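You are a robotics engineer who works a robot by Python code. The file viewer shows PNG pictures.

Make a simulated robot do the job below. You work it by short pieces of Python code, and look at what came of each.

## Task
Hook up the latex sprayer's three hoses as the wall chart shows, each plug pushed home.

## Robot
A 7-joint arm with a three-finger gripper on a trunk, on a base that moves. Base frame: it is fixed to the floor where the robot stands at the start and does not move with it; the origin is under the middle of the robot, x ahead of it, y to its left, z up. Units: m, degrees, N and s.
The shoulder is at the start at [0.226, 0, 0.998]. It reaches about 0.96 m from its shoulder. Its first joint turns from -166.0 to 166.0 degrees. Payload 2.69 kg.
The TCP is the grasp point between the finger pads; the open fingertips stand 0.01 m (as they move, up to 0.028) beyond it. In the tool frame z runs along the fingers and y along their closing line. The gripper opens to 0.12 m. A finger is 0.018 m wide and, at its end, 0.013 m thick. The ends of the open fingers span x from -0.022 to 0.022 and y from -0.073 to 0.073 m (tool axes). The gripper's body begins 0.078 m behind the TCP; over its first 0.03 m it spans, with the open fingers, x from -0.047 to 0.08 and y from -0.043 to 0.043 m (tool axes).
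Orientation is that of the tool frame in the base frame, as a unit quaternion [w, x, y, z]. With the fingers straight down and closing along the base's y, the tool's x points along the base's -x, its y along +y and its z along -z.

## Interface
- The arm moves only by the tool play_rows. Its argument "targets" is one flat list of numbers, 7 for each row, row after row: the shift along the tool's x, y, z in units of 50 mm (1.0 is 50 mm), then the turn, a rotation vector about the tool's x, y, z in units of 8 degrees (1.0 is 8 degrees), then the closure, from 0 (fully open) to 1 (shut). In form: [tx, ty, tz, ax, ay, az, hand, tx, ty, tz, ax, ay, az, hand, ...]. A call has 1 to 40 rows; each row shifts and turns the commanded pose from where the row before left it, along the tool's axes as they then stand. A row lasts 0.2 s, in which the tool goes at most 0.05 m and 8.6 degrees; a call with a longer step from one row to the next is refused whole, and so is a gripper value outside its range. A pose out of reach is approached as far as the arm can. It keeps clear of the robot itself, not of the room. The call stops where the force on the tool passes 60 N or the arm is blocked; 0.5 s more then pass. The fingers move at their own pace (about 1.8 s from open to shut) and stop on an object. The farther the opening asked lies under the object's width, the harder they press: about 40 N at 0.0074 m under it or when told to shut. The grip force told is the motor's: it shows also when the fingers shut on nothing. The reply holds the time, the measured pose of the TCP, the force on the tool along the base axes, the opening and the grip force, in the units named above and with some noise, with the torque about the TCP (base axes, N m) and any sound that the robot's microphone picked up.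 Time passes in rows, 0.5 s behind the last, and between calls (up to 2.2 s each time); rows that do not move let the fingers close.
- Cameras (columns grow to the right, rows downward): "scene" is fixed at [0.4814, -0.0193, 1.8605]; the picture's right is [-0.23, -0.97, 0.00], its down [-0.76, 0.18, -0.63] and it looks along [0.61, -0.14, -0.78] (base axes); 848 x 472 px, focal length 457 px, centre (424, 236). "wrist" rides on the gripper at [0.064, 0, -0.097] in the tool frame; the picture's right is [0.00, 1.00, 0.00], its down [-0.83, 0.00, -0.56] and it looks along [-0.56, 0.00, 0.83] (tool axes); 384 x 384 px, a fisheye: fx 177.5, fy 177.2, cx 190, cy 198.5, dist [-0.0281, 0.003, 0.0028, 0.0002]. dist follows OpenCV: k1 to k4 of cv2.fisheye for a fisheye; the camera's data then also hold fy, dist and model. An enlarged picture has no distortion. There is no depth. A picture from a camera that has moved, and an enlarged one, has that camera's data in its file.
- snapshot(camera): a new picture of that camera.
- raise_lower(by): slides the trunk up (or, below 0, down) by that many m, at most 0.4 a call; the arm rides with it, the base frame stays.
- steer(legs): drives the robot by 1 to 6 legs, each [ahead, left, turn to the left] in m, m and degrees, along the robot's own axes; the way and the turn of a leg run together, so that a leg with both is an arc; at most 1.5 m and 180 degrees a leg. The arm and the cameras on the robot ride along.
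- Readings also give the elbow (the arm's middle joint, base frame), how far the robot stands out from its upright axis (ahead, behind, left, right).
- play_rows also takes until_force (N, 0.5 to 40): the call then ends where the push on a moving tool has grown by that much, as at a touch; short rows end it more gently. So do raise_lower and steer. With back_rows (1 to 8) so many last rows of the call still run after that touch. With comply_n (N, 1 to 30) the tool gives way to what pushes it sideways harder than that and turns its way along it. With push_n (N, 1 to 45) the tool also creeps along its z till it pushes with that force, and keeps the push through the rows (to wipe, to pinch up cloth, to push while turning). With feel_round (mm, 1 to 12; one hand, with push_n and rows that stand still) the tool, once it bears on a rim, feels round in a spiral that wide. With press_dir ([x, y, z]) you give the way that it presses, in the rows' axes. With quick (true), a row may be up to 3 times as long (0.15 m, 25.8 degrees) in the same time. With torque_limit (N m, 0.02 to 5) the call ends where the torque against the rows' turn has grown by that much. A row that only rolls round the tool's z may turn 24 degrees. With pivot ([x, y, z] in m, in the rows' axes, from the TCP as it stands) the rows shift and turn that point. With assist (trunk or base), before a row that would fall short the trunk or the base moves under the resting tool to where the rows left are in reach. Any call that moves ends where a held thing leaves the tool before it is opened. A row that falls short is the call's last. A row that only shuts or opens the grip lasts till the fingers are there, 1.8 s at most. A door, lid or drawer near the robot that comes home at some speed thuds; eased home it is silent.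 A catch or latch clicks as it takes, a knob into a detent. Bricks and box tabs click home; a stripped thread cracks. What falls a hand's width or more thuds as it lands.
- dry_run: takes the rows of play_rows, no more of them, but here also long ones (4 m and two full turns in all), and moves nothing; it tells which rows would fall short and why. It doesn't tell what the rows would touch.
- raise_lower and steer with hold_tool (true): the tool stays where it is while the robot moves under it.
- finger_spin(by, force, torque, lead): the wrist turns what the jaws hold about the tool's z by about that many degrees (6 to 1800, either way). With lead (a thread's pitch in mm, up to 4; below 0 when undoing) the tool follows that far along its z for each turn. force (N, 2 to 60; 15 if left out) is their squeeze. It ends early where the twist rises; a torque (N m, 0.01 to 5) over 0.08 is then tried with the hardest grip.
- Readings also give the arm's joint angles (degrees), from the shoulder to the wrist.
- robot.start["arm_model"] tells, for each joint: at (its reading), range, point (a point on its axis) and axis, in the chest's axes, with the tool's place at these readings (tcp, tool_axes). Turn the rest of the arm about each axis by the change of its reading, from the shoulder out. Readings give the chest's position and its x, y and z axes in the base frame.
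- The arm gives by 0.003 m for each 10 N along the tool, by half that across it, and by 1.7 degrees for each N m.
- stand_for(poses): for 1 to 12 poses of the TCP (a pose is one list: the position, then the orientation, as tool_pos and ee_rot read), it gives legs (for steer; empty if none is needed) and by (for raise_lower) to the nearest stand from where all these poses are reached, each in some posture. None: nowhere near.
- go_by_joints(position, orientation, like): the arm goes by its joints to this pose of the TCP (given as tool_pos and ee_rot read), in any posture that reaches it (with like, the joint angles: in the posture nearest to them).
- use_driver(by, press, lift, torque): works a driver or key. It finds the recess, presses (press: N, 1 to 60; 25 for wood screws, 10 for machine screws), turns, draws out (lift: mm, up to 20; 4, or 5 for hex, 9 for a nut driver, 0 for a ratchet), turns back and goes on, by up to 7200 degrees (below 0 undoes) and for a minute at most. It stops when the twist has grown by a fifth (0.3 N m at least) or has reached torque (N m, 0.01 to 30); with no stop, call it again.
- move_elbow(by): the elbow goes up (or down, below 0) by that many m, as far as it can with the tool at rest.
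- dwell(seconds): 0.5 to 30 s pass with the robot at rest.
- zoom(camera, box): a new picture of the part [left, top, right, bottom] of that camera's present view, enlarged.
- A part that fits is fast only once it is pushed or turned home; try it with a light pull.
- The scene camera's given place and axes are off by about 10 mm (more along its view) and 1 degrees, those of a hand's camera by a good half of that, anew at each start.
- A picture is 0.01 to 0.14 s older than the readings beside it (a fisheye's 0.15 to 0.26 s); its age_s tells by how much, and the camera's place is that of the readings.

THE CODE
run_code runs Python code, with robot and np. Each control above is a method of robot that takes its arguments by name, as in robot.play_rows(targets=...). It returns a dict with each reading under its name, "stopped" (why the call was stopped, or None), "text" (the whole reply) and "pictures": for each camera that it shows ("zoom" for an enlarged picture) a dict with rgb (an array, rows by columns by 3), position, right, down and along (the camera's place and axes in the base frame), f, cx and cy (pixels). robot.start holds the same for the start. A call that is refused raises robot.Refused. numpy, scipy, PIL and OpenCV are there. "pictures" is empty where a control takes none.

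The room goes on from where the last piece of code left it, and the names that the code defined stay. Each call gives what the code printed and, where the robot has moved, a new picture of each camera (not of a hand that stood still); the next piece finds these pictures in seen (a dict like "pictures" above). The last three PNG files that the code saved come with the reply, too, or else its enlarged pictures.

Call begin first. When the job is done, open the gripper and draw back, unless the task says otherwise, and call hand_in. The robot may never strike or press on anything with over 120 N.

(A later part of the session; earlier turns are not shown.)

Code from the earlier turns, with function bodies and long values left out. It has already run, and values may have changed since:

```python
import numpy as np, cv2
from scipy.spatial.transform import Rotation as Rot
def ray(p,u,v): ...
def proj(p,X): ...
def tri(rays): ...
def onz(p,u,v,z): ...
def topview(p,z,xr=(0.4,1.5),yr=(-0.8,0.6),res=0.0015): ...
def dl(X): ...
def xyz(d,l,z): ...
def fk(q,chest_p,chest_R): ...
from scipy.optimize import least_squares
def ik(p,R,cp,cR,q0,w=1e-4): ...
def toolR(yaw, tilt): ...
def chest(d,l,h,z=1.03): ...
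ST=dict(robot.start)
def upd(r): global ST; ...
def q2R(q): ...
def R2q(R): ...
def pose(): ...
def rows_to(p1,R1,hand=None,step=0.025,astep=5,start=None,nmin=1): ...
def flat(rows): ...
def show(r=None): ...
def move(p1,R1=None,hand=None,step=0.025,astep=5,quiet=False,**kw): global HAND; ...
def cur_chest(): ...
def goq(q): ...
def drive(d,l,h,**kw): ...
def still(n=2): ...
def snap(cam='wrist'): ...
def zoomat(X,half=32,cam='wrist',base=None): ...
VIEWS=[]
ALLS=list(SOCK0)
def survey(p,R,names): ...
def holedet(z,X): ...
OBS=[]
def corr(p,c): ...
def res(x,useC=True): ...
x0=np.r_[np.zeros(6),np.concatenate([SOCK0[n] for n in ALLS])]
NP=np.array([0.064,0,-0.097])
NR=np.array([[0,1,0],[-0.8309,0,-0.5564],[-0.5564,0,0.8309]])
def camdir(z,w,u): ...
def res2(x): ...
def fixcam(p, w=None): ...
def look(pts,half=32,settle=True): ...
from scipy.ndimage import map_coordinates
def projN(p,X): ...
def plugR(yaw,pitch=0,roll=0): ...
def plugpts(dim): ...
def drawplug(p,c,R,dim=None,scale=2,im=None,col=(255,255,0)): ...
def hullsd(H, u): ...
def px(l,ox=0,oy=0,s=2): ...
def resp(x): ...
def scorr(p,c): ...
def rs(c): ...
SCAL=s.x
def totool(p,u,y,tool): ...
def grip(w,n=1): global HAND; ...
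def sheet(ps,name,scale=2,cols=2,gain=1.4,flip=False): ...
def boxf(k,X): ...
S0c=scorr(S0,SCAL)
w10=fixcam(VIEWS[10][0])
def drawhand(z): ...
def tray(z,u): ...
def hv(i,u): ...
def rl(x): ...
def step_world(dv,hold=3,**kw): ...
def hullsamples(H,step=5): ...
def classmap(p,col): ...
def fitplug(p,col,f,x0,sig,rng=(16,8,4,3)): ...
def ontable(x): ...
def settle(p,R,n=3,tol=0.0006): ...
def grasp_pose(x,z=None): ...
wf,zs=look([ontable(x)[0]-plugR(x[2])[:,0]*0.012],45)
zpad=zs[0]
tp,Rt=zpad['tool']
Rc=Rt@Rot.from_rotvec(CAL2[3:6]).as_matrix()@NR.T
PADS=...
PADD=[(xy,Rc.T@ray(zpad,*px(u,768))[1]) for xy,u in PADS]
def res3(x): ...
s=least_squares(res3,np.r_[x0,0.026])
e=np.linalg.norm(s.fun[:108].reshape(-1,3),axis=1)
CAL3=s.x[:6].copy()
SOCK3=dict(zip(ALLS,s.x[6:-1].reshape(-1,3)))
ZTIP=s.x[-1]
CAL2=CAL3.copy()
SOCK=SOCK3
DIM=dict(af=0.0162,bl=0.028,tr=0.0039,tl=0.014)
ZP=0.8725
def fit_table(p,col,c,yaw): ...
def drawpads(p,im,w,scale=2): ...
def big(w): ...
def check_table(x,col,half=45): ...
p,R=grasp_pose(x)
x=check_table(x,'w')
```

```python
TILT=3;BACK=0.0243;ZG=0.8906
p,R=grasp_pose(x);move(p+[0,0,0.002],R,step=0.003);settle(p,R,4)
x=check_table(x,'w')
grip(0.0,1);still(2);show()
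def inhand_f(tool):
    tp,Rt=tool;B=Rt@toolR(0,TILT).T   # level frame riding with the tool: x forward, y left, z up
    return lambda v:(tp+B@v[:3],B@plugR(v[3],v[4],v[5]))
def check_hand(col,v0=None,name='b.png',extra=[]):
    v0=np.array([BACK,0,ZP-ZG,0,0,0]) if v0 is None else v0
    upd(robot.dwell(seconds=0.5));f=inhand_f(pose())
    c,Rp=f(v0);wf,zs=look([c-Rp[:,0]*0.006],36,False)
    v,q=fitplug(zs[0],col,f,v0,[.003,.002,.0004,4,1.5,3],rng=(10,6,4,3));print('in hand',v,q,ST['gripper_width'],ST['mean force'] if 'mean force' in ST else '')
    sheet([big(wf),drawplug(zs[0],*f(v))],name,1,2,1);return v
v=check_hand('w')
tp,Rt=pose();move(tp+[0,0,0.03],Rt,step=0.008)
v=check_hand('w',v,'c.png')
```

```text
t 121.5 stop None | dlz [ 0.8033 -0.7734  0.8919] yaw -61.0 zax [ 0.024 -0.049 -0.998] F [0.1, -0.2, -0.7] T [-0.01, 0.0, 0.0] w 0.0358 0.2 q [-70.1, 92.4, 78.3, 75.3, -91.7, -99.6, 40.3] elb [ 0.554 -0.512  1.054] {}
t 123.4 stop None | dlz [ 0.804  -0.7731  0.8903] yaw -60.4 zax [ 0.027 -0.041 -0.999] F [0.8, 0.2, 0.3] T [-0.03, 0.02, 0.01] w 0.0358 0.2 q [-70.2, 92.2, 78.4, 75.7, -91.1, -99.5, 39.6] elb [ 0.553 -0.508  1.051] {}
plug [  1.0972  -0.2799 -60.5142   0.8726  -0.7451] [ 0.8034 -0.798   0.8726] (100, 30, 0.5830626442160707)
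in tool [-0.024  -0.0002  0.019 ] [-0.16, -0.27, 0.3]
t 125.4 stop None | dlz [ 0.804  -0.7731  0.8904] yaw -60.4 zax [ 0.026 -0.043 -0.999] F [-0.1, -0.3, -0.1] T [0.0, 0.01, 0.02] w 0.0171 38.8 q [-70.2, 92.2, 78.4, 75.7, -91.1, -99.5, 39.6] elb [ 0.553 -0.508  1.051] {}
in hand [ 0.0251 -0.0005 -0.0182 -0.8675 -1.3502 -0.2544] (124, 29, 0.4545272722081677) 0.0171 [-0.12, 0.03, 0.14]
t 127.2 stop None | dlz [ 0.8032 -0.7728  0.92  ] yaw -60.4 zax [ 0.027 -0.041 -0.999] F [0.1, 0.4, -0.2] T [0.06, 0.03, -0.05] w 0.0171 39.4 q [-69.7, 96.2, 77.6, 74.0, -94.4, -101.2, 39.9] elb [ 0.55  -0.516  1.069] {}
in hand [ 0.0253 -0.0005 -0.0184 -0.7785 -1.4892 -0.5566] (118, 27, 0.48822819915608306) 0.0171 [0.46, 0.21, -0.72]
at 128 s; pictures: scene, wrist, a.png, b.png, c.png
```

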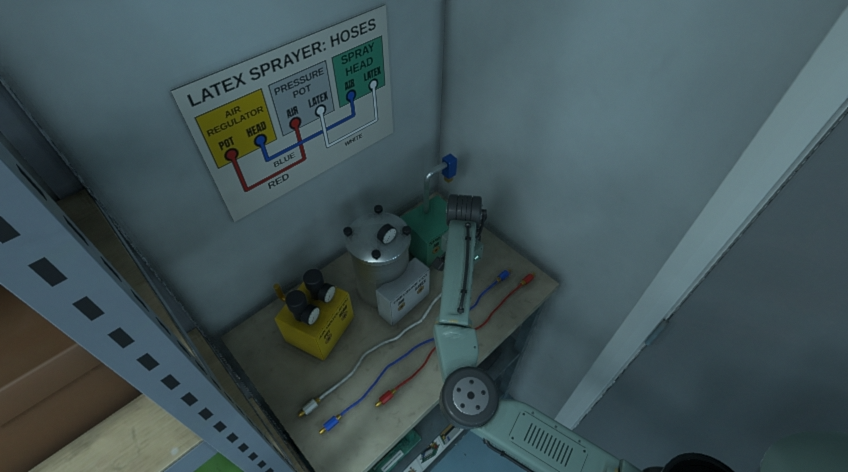

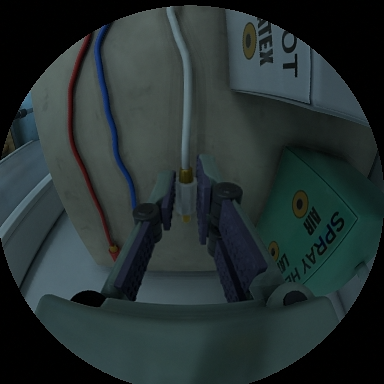

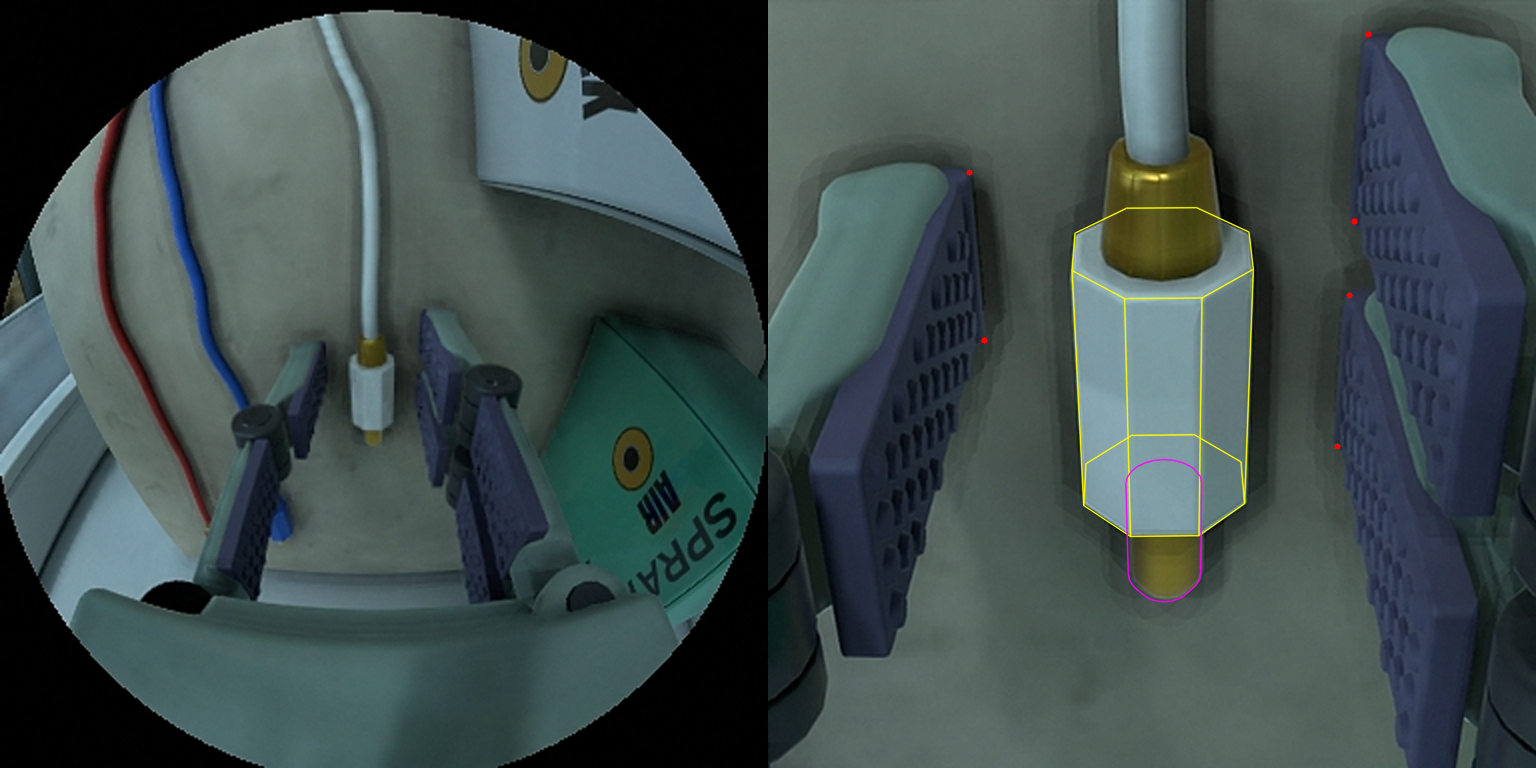

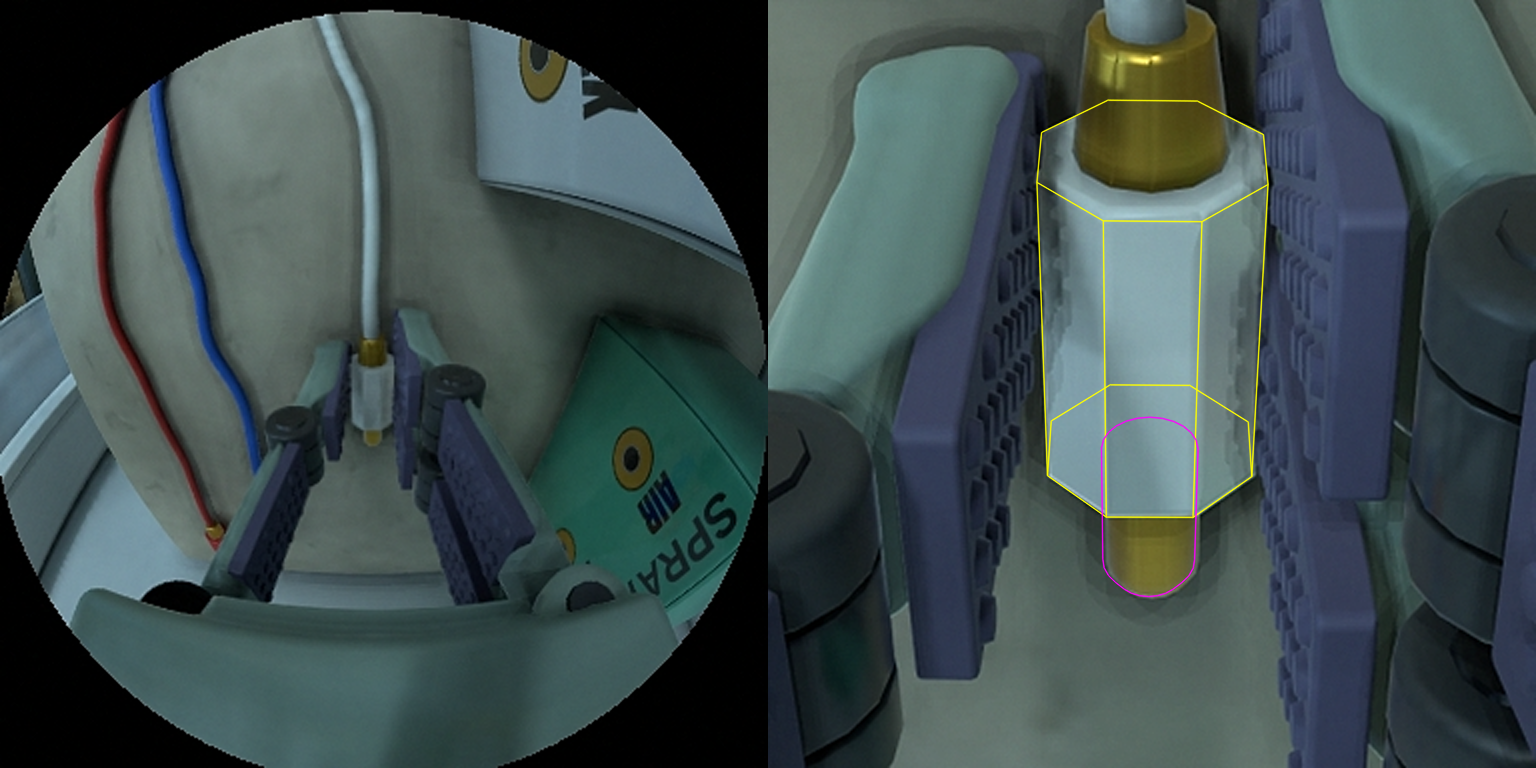

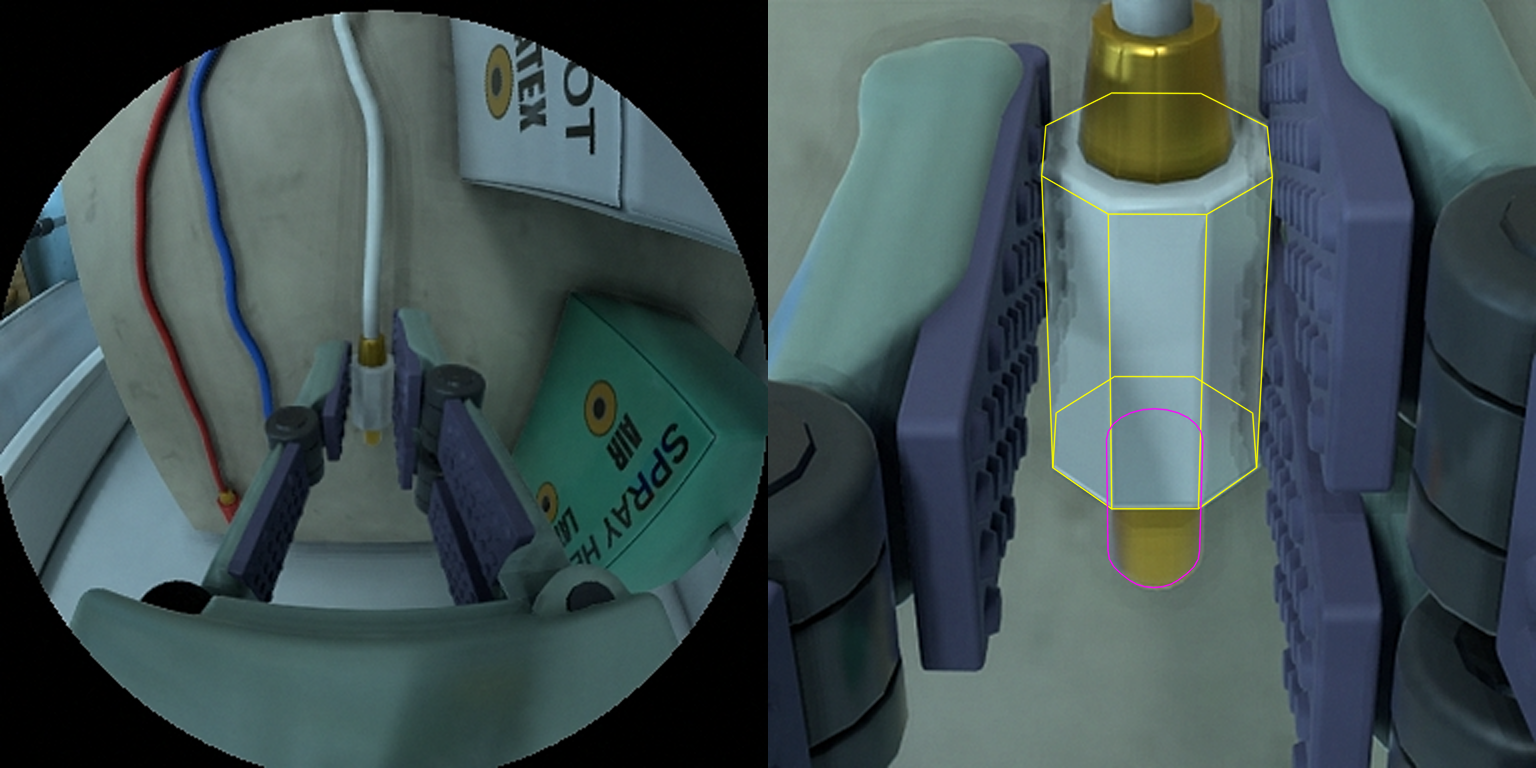

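```python
X,e=tri([ray(S0c,449.5,166),ray(w10,155.5,289)]);print('nozzle',dl(X),boxf('g',X),e)
YAW=dict(y=48.0,p=34.5,g=25.4)
def ins_pose(n,v,gap,off=(0,0)):
    # tool pose putting the sleeve's front 'gap' before socket n
    Rb=plugR(YAW[n[0]]);yaw=YAW[n[0]]-v[3]*YK
    B=plugR(yaw,-v[4]*PK);c=SOCK[n]+Rb@np.array([-gap,off[0],off[1]])
    tipv=v[:3]+plugR(v[3],v[4])[:,0]*DIM['tl']
    tip=c+Rb[:,0]*DIM['tl']
    return tip-B@tipv,B@toolR(0,TILT)
YK=0.7;PK=0.5
if boxf('g',X)[0]>0.05:
    move(xyz(0.80,-0.80,0.94),toolR(-35,TILT),step=0.012,astep=4)
    p,R=ins_pose('gL',v,0.045);move(p,R,step=0.012,astep=4);settle(p,R,2)
    v=check_hand('w',v)
```

```text
nozzle [ 0.9686 -0.8947  1.088 ] [ 0.0802 -0.0736  0.1713] [0.001250805401118366, 0.0012508054011182612]
t 129.5 stop None | dlz [ 0.8003 -0.8015  0.9404] yaw -35.1 zax [ 0.041 -0.036 -0.999] F [0.2, -0.6, -1.2] T [0.03, -0.03, -0.02] w 0.0171 40.4 q [-66.4, 98.1, 77.1, 72.5, -94.9, -101.7, 12.6] elb [ 0.558 -0.532  1.085] {}
t 133.1 stop None | dlz [ 0.822  -0.8377  0.935 ] yaw 26.0 zax [ 0.058  0.034 -0.998] F [0.1, 0.0, 0.2] T [-0.01, 0.01, 0.01] w 0.0171 39.4 q [-58.9, 100.4, 81.6, 64.8, -92.8, -99.7, -47.5] elb [ 0.565 -0.578  1.093] {}
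t 134.1 stop None | dlz [ 0.8219 -0.8396  0.9349] yaw 26.3 zax [ 0.064  0.025 -0.998] F [-0.1, -0.1, -0.4] T [-0.01, 0.01, 0.0] w 0.0171 40.1 q [-58.9, 100.2, 81.2, 64.9, -92.9, -99.3, -48.0] elb [ 0.566 -0.578  1.09 ] {}
in hand [ 0.0247 -0.0005 -0.0179 -1.2652 -2.852   0.4498] (87, 17, 0.49262354518453577) 0.0171 [0.02, -0.11, -0.47]
at 135 s; pictures: scene, wrist, b.png
```

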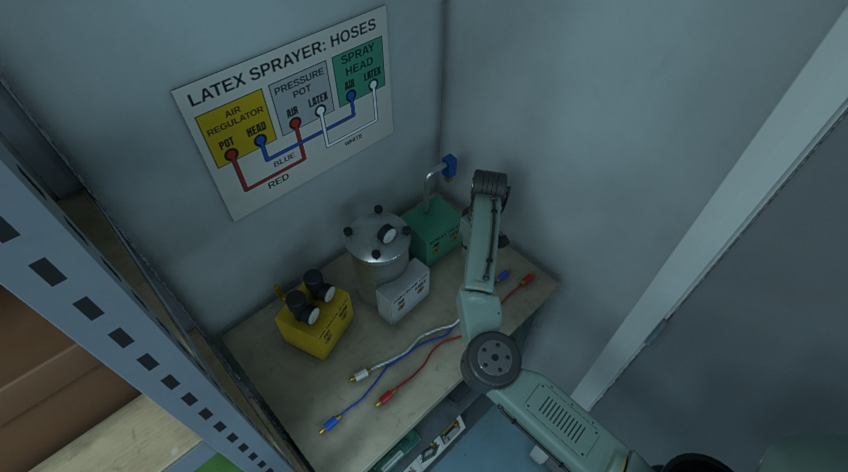

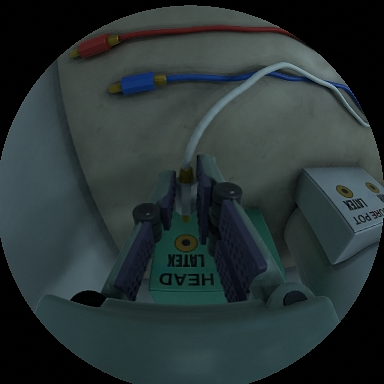

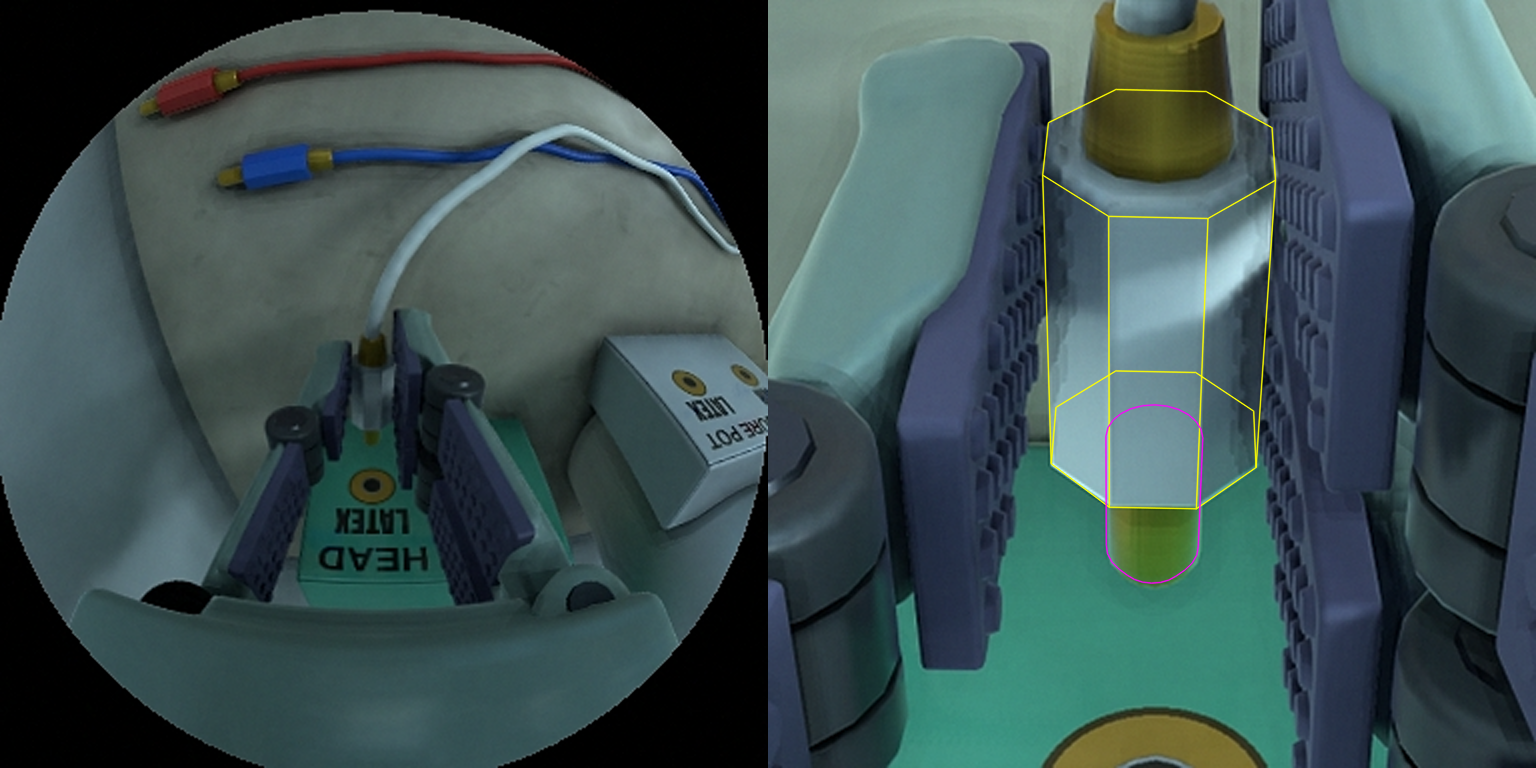

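```python
def ringfit(p,c0,yaw,rad=None,sigc=0.01,rng=(22,8,3)):
    # fit the dark outer line of the socket's ring
    Rb=plugR(yaw);g=np.log(cv2.GaussianBlur(p['rgb'].astype(np.float32),(0,0),0.8)+6);m=g[...,0]*.5+g[...,1]*.5;cb=classmap(p,'brass')
    a=np.radians(np.arange(0,360,4));U=np.stack([0*a,np.cos(a),np.sin(a)],1)@Rb.T
    x=np.r_[c0,rad or 0.0118];x0=x.copy()
    for k in rng:
        P=projN(p,x[:3]+U*x[3]);T=np.roll(P,-1,0)-np.roll(P,1,0);N=np.stack([T[:,1],-T[:,0]],1);N/=np.linalg.norm(N,axis=1)[:,None]
        N*=np.sign(((P-P.mean(0))*N).sum(1))[:,None];pts=[]
        for u,n in zip(P,N):
            ts=np.arange(-k,k+.01,0.25);Q=u+ts[:,None]*n
            if Q.min()<8 or Q.max()>375: continue
            S=lambda o,mm=m:map_coordinates(mm,(Q+o*n)[:,::-1].T,order=1)
            sc=(np.minimum(S(-3.5),S(3.5))-S(0))*(S(-5,cb)>0.3);i=np.argmax(sc)
            if sc[i]>0.12 and 0<i<len(ts)-1: pts.append(Q[i])
        if len(pts)<12: return None,0
        rays=np.array([ray(p,*u)[1] for u in pts]);o=p['position']
        def rr(x):
            t=((x[:3]-o)@Rb[:,0])/(rays@Rb[:,0]);X=o+rays*t[:,None]
            return np.r_[(np.linalg.norm(X-x[:3],axis=1)-x[3])/0.0001,(x[:3]-x0[:3])/sigc,(x[3]-x0[3])/(1e-6 if rad else 1),((x[:3]-x0[:3])@Rb[:,0])/(1 if rad else 1e-5)]
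        s=least_squares(rr,x,x_scale=0.001,loss='soft_l1' if k>4 else 'cauchy');x=s.x
    return x,(len(pts),float(np.median(np.abs(s.fun[:len(pts)]))*0.1))
rads=[]
for vi,n,z,u in OBS:
    xx,q=ringfit(fixcam(z,VIEWS[vi][0]),SOCK[n],YAW[n[0]],None,rng=(10,4,3))
    if xx is not None and q[0]>60: rads.append(xx[3])
print(np.round(rads,5),np.median(rads));RAD=float(np.median(rads))
def check_sock(n,v,name='a.png'):
    upd(robot.dwell(seconds=0.5));f=inhand_f(pose());c,Rp=f(v);tip=c+Rp[:,0]*DIM['tl']
    wf,zs=look([(tip+SOCK[n])/2-Rp[:,0]*0.004],32,False);z=zs[0]
    xx,q=ringfit(z,SOCK[n],YAW[n[0]],RAD);im=drawplug(z,c,Rp);Rb=plugR(YAW[n[0]]);err=None
    if xx is not None:
        err=Rb.T@(xx[:3]-tip);print('socket seen - map',Rb.T@(xx[:3]-SOCK[n])*1e3,q,'| socket - tip (mm)',err*1e3)
        a=np.radians(np.arange(0,360,10));U=np.stack([0*a,np.cos(a),np.sin(a)],1)@Rb.T
        for u in projN(z,xx[:3]+U*RAD): cv2.circle(im,tuple(int(t) for t in (u+.5)*2),2,(255,0,0),-1)
        hit=tip+Rb[:,0]*err[0];cv2.polylines(im,[np.round((projN(z,hit+U*DIM['tr'])+.5)*2).astype(np.int32)],True,(0,255,255),1,cv2.LINE_AA)
    sheet([big(wf),im],name,1,2,1);return err
v=np.array([0.0251,-0.0005,-0.0182,-0.8,-0.5,0])
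p,R=ins_pose('gL',v,0.022);move(p,R,step=0.005,until_force=4);settle(p,R,3)
err=check_sock('gL',v)
```

```text
[0.0112 0.0113 0.0114 0.0113 0.0111 0.0111 0.0109 0.0112 0.0113 0.0111
 0.0109 0.0112 0.0112 0.0111 0.0112 0.0113 0.0111 0.0113 0.0113 0.0113
 0.011  0.0111 0.0112 0.0113 0.0111 0.0112 0.0113 0.0111 0.0111 0.0112
 0.0112 0.0113 0.0113 0.0114 0.0113 0.0112] 0.011217062567040387
t 136.1 stop None | dlz [ 0.8442 -0.8417  0.9361] yaw 25.9 zax [ 0.046  0.025 -0.999] F [-0.4, 0.4, -0.6] T [-0.01, -0.02, 0.01] w 0.0171 39.7 q [-54.2, 100.3, 82.0, 54.9, -91.8, -100.2, -42.1] elb [ 0.565 -0.608  1.09 ] {}
t 137.6 stop None | dlz [ 0.847  -0.8414  0.9359] yaw 25.8 zax [ 0.05   0.024 -0.998] F [-1.4, 0.4, -0.8] T [-0.01, -0.04, -0.05] w 0.0171 39.8 q [-54.0, 100.3, 81.9, 54.2, -91.6, -100.3, -41.6] elb [ 0.571 -0.611  1.089] {}
socket seen - map [-0.5175  1.0492  1.2831] (72, 0.04367873856028423) | socket - tip (mm) [5.8543 0.2447 0.5742]
at 138 s; pictures: scene, wrist, a.png
```

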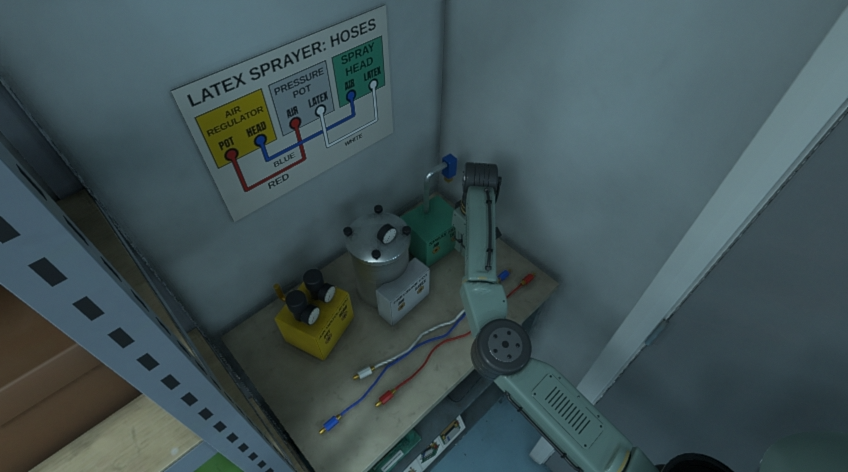

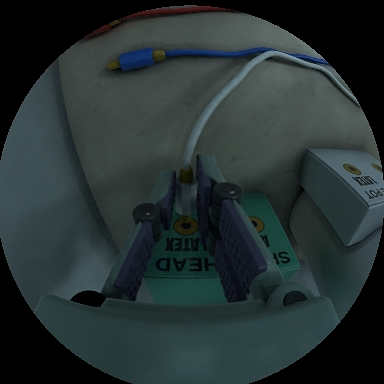

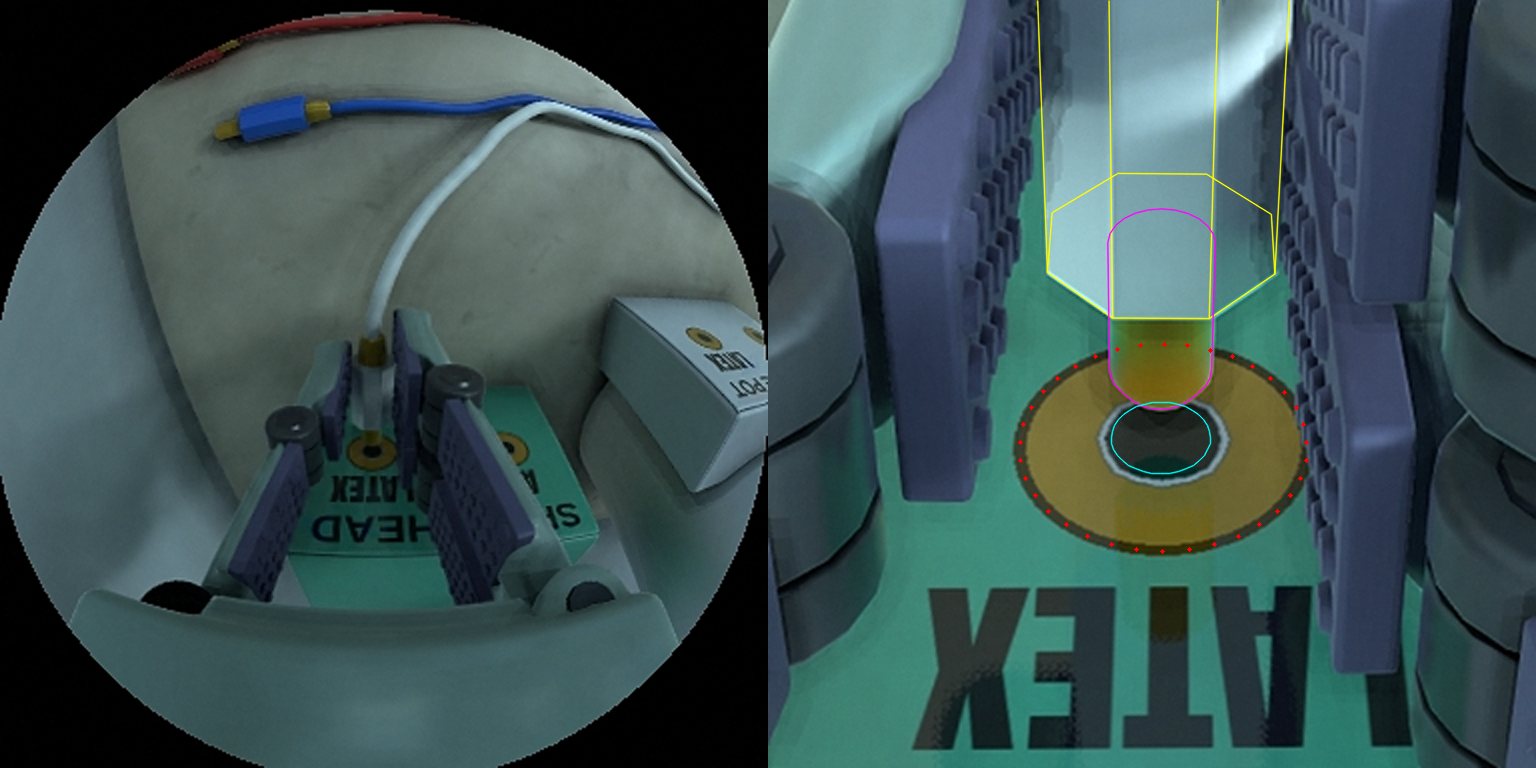

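```python
def gapnow(n,v):
    c,Rp=inhand_f(pose())(v);return plugR(YAW[n[0]]).T@(SOCK[n]+SOFF-c)
def extra(r): 
    return [l for l in r['text'].split('\n') if l.split(':')[0] not in ('clock','tool_pos','ee_rot','force','mean force','torque','gripper_width','grasp_force','joint angles','elbow','trunk travel left (down, up)','robot x, y, heading','stands out','chest position','chest axes',"joints allow a turn about the tool's z of")]
def push(n,v,steps,ds=0.0012,fmax=8,lat=(0,0)):
    Rb=plugR(YAW[n[0]])
    for i in range(steps):
        r=step_world(Rb@np.array([ds,lat[0] if i==0 else 0,lat[1] if i==0 else 0]))
        F=Rb.T@np.array(r.get('mean force',r['force']));print(np.round(gapnow(n,v)*1e3,1),np.round(F,1),r['torque'],r['gripper_width'],extra(r))
        if abs(F[0])>fmax or r['stopped']: break
    return r
def set_soff(n,v,err):
    global SOFF
    c,Rp=inhand_f(pose())(v);SOFF=c+Rp[:,0]*DIM['tl']+plugR(YAW[n[0]])@err-SOCK[n]
set_soff('gL',v,err)
r=push('gL',v,9,0.0012,6,lat=(0.0002,0.0005))
err=check_sock('gL',v)
```

```text
[18.5  0.8 -0.1] [ 0.1 -0.  -0.1] [-0.01, 0.0, -0.04] 0.0171 []
[17.2  1.3  0.9] [-0.1  0.1 -0.6] [-0.01, -0.03, -0.02] 0.0171 []
[15.4  0.4  0.7] [-0.   0.2 -0.1] [-0.02, -0.01, -0.01] 0.0171 []
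[15.1  0.8  0.2] [ 0.1  0.2 -0.5] [0.0, -0.01, -0.03] 0.0171 []
[14.5  1.   0.3] [-0.1 -0.1  0.1] [-0.01, -0.02, 0.0] 0.0171 []
[12.7  1.1  0.5] [ 0.1  0.4 -0.6] [-0.03, 0.01, 0.0] 0.0171 []
[11.6  0.2  1.4] [-0.5 -0.5  0.4] [0.02, -0.03, -0.03] 0.0171 []
[10.4  1.4 -0.2] [-1.9 -0.2 -0.3] [-0.01, 0.05, -0.05] 0.0171 []
[10.2  0.8 -0.3] [-3.6 -0.2  0.1] [-0.04, 0.07, 0.01] 0.0171 []
socket seen - map [-0.6054  0.0342  1.4572] (57, 0.03645379831506562) | socket - tip (mm) [-3.8908 -0.1441  0.078 ]
at 147 s; pictures: scene, wrist, a.png
```

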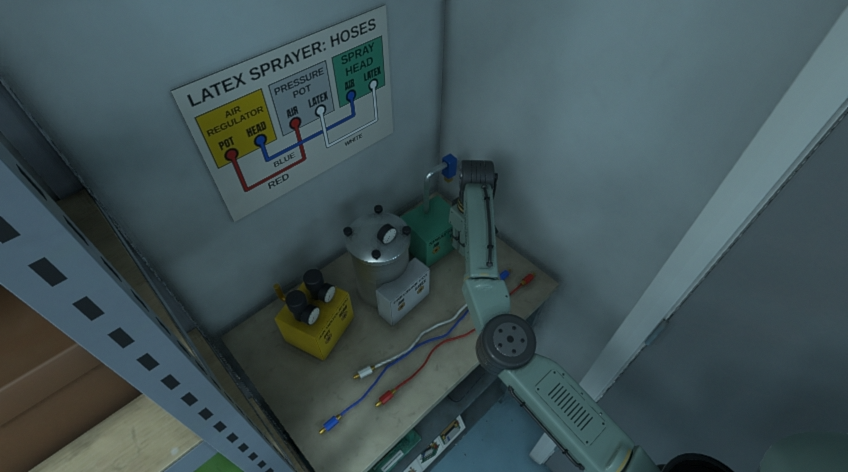

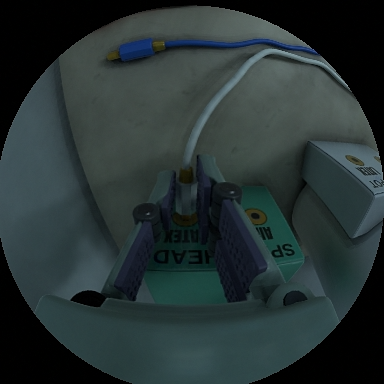

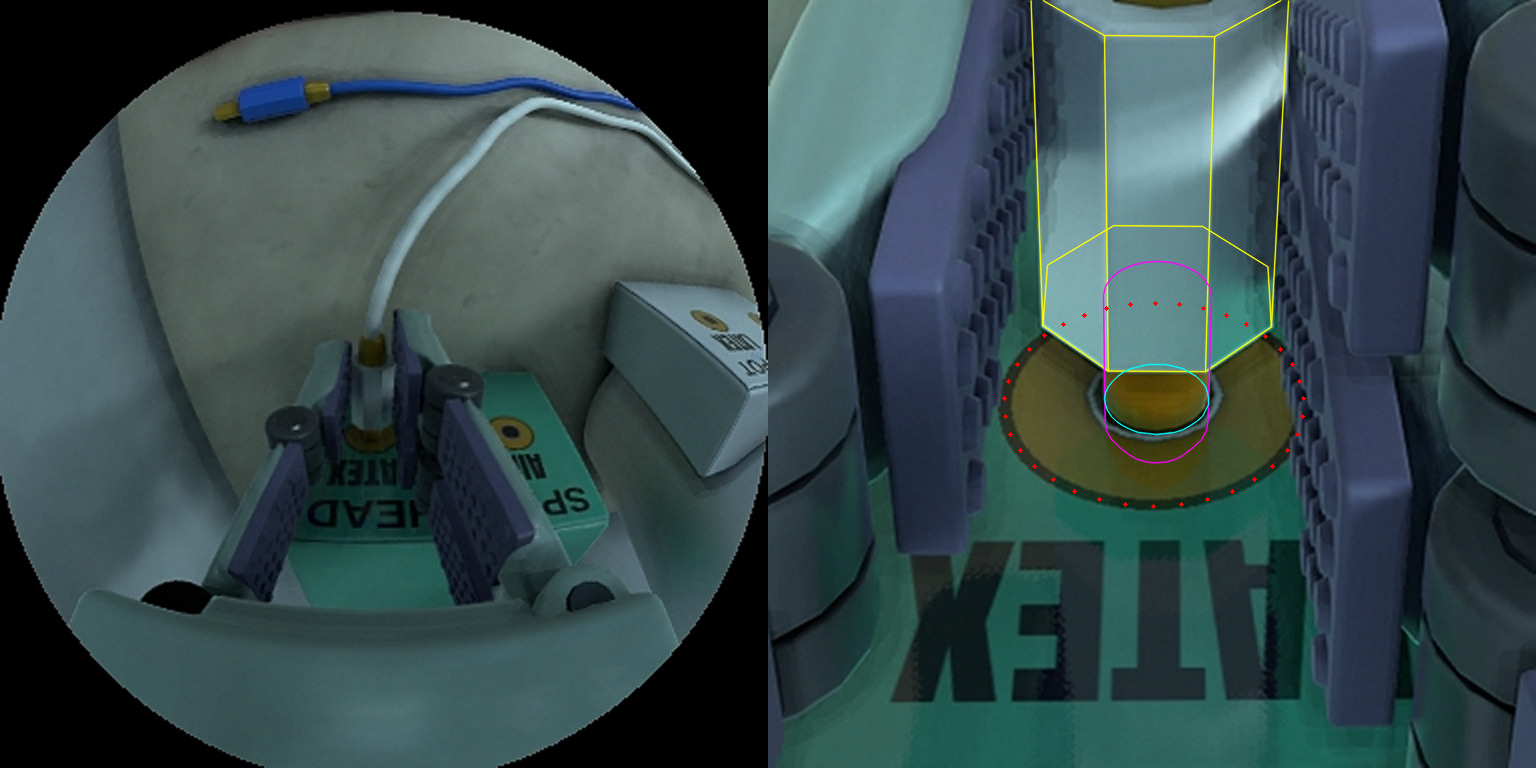

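```python
set_soff('gL',v,err)
r=push('gL',v,18,0.001,20)
err=check_sock('gL',v)
```

```text
[ 9.6 -0.3 -0.1] [-4.1 -0.2 -0.4] [-0.09, 0.09, -0.03] 0.0171 []
[ 7.9  0.5 -0.6] [-3.4 -0.8 -0.5] [-0.05, 0.08, -0.04] 0.0171 []
[ 7.3  0.5 -0.6] [-3.5 -0.8 -0.4] [-0.08, 0.06, -0.06] 0.0171 []
[ 6.1 -0.7 -0.6] [-4.7 -0.3  1. ] [-0.01, 0.07, -0.06] 0.0171 []
[ 5.5  1.1 -0.3] [-6.3 -0.7 -0.2] [-0.03, 0.14, -0.06] 0.0171 []
[ 5.2  1.1 -0.3] [-8.3 -0.6  1.2] [-0.03, 0.09, -0.03] 0.0171 []
[ 5.1  1.1 -0.3] [-9.1  0.1  1.2] [-0.07, 0.12, 0.01] 0.0171 []
[ 4.8 -0.3 -0. ] [-11.3   0.6   1.4] [-0.07, 0.15, 0.0] 0.0171 []
[ 4.4 -0.4 -0. ] [-12.1   0.    1.2] [-0.05, 0.18, -0.02] 0.0171 []
[ 2.6  0.3 -0.5] [-10.    0.6  -0.5] [-0.15, 0.22, 0.05] 0.0171 []
[ 1.9 -0.7  0.8] [-9.9 -0.1 -0.6] [-0.11, 0.2, -0.01] 0.0171 ['heard: snap']
[-0.9 -0.2  0.4] [-10.2  -0.7  -0.4] [-0.12, 0.14, -0.03] 0.0171 []
[-1.  -0.2  0.4] [-12.7   0.2  -0.6] [-0.16, 0.24, 0.02] 0.0171 []
[-1.  -0.1  0.4] [-15.7   1.6  -0.5] [-0.13, 0.29, 0.11] 0.0171 []
[-1.  -0.2  0.3] [-17.8   1.1  -1.2] [-0.14, 0.32, 0.09] 0.0171 []
[-1.1 -0.1  0.3] [-21.8   0.7  -1.3] [-0.18, 0.39, 0.09] 0.0171 []
socket seen - map [ 5.3946 -0.45   -4.4246] (17, 0.04959650428069083) | socket - tip (mm) [-9.0969 -0.5743 -5.2026]
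at 162 s; pictures: scene, wrist, a.png
```

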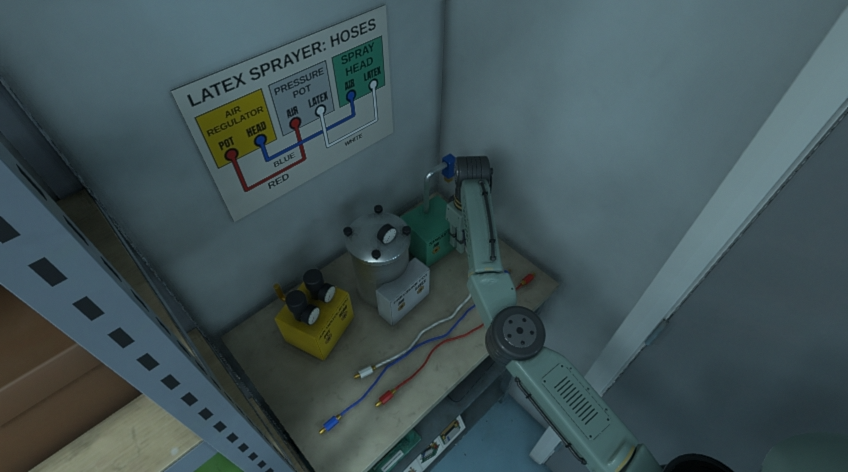

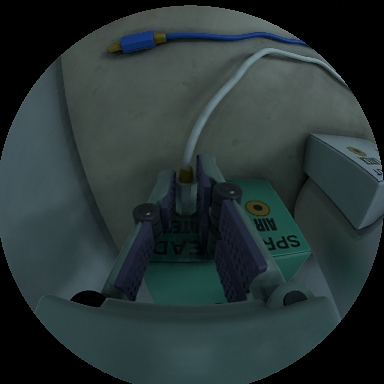

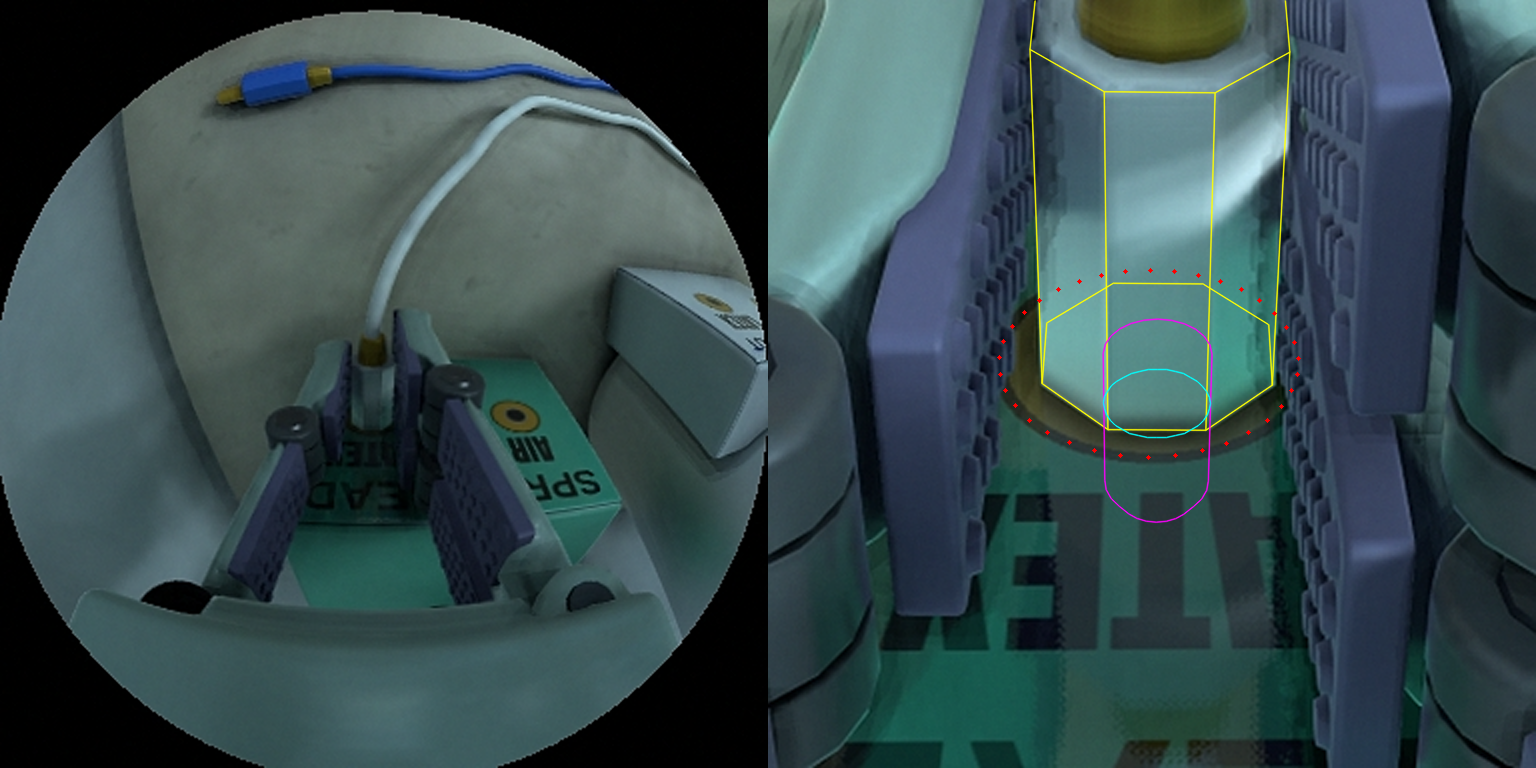

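```python
def relax_and_pull(n,v,pull=4.0):
    Rb=plugR(YAW[n[0]]);F=Rb.T@np.array(ST.get('mean force',ST['force']))
    for i in range(16):
        ds=-max(0.0007,min(0.003,-F[0]/2.8*0.001*0.7))
        r=step_world(Rb@np.array([ds,0,0]));F=Rb.T@np.array(r.get('mean force',r['force']));g=gapnow(n,v)
        print(np.round(g*1e3,1),np.round(F,1),extra(r))
        if F[0]>pull or g[0]>0.003: break
    for i in range(6):
        if F[0]<-1: break
        r=step_world(Rb@np.array([0.001,0,0]));F=Rb.T@np.array(r.get('mean force',r['force']));print(np.round(gapnow(n,v)*1e3,1),np.round(F,1),extra(r))
relax_and_pull('gL',v)
```

```text
[-1.2 -0.1  0.3] [-13.1  -0.3   0.2] []
[-1.  -0.1  0.5] [-4.6 -1.2 -0.5] []
[-1.  -0.1  0.5] [-0.3 -1.2 -0. ] []
[-0.9 -0.1  0.5] [ 2.3 -1.5 -0.1] []
[-0.9 -0.1  0.5] [ 2.3 -1.4 -0.4] []
[-1.5  0.2  0.3] [ 6.2 -2.1  0. ] []
[-1.5  0.2  0.2] [ 2.9 -1.1 -1.1] []
[-1.5  0.1  0.2] [ 0.7 -0.5 -0.1] []
[-1.5  0.2  0.2] [-2.  -1.7  0.1] []
at 170 s; pictures: scene, wrist
```

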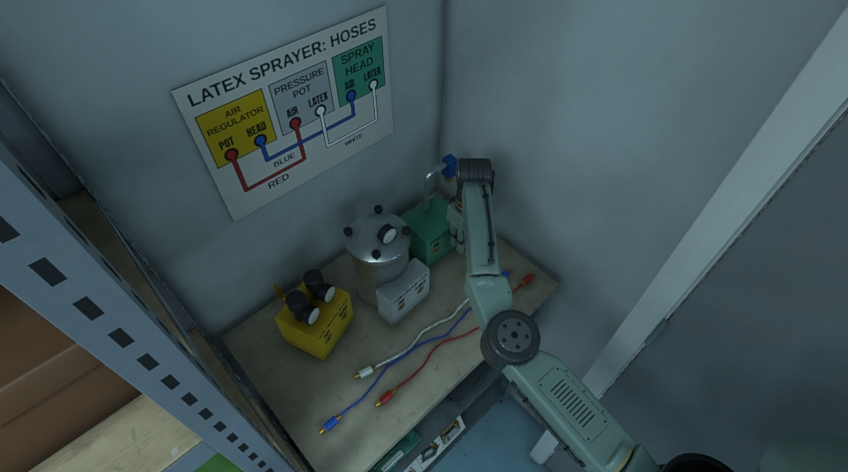

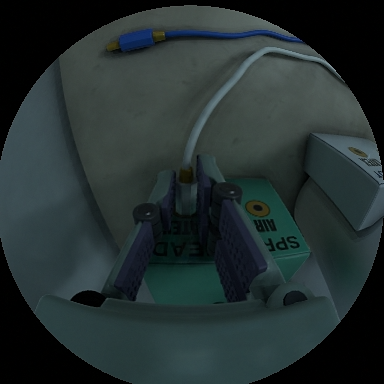

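```python
def release(n,up=0.06):
    Rb=plugR(YAW[n[0]]);grip(0.034);still(1)
    tp,Rt=pose();move(tp+Rb@[-0.005,0,0.008],Rt,step=0.004,quiet=True)
    move(tp+Rb@[-0.02,0,up],Rt,step=0.012)
release('gL')
wf,zs=look([SOCK['gL']-plugR(YAW['g'])[:,0]*0.012],32)
move(xyz(0.76,-0.72,1.0),toolR(25,5))
sz=zoomat(SOCK['gL'],24,'scene',base=scorr(snap('scene'),SCAL))
sheet([wf,zs[0]],'a.png');sheet([sz],'b.png',1,1)
```

```text
t 173.2 stop None | dlz [ 0.8466 -0.8407  0.9975] yaw 25.9 zax [ 0.049  0.026 -0.998] F [0.3, 0.5, 0.3] T [-0.01, 0.0, 0.03] w 0.0336 0.0 q [-51.4, 103.7, 79.4, 48.6, -91.4, -104.5, -39.0] elb [ 0.562 -0.628  1.128] {}
t 175.4 stop None | dlz [ 0.7599 -0.7213  0.9997] yaw 25.4 zax [ 0.086  0.038 -0.996] F [-0.2, 0.9, 0.2] T [0.02, 0.07, 0.03] w 0.0336 0.1 q [-81.2, 104.9, 75.3, 87.4, -100.6, -101.4, -49.3] elb [ 0.514 -0.456  1.134] {}
at 175 s; pictures: scene, wrist, a.png, b.png
```

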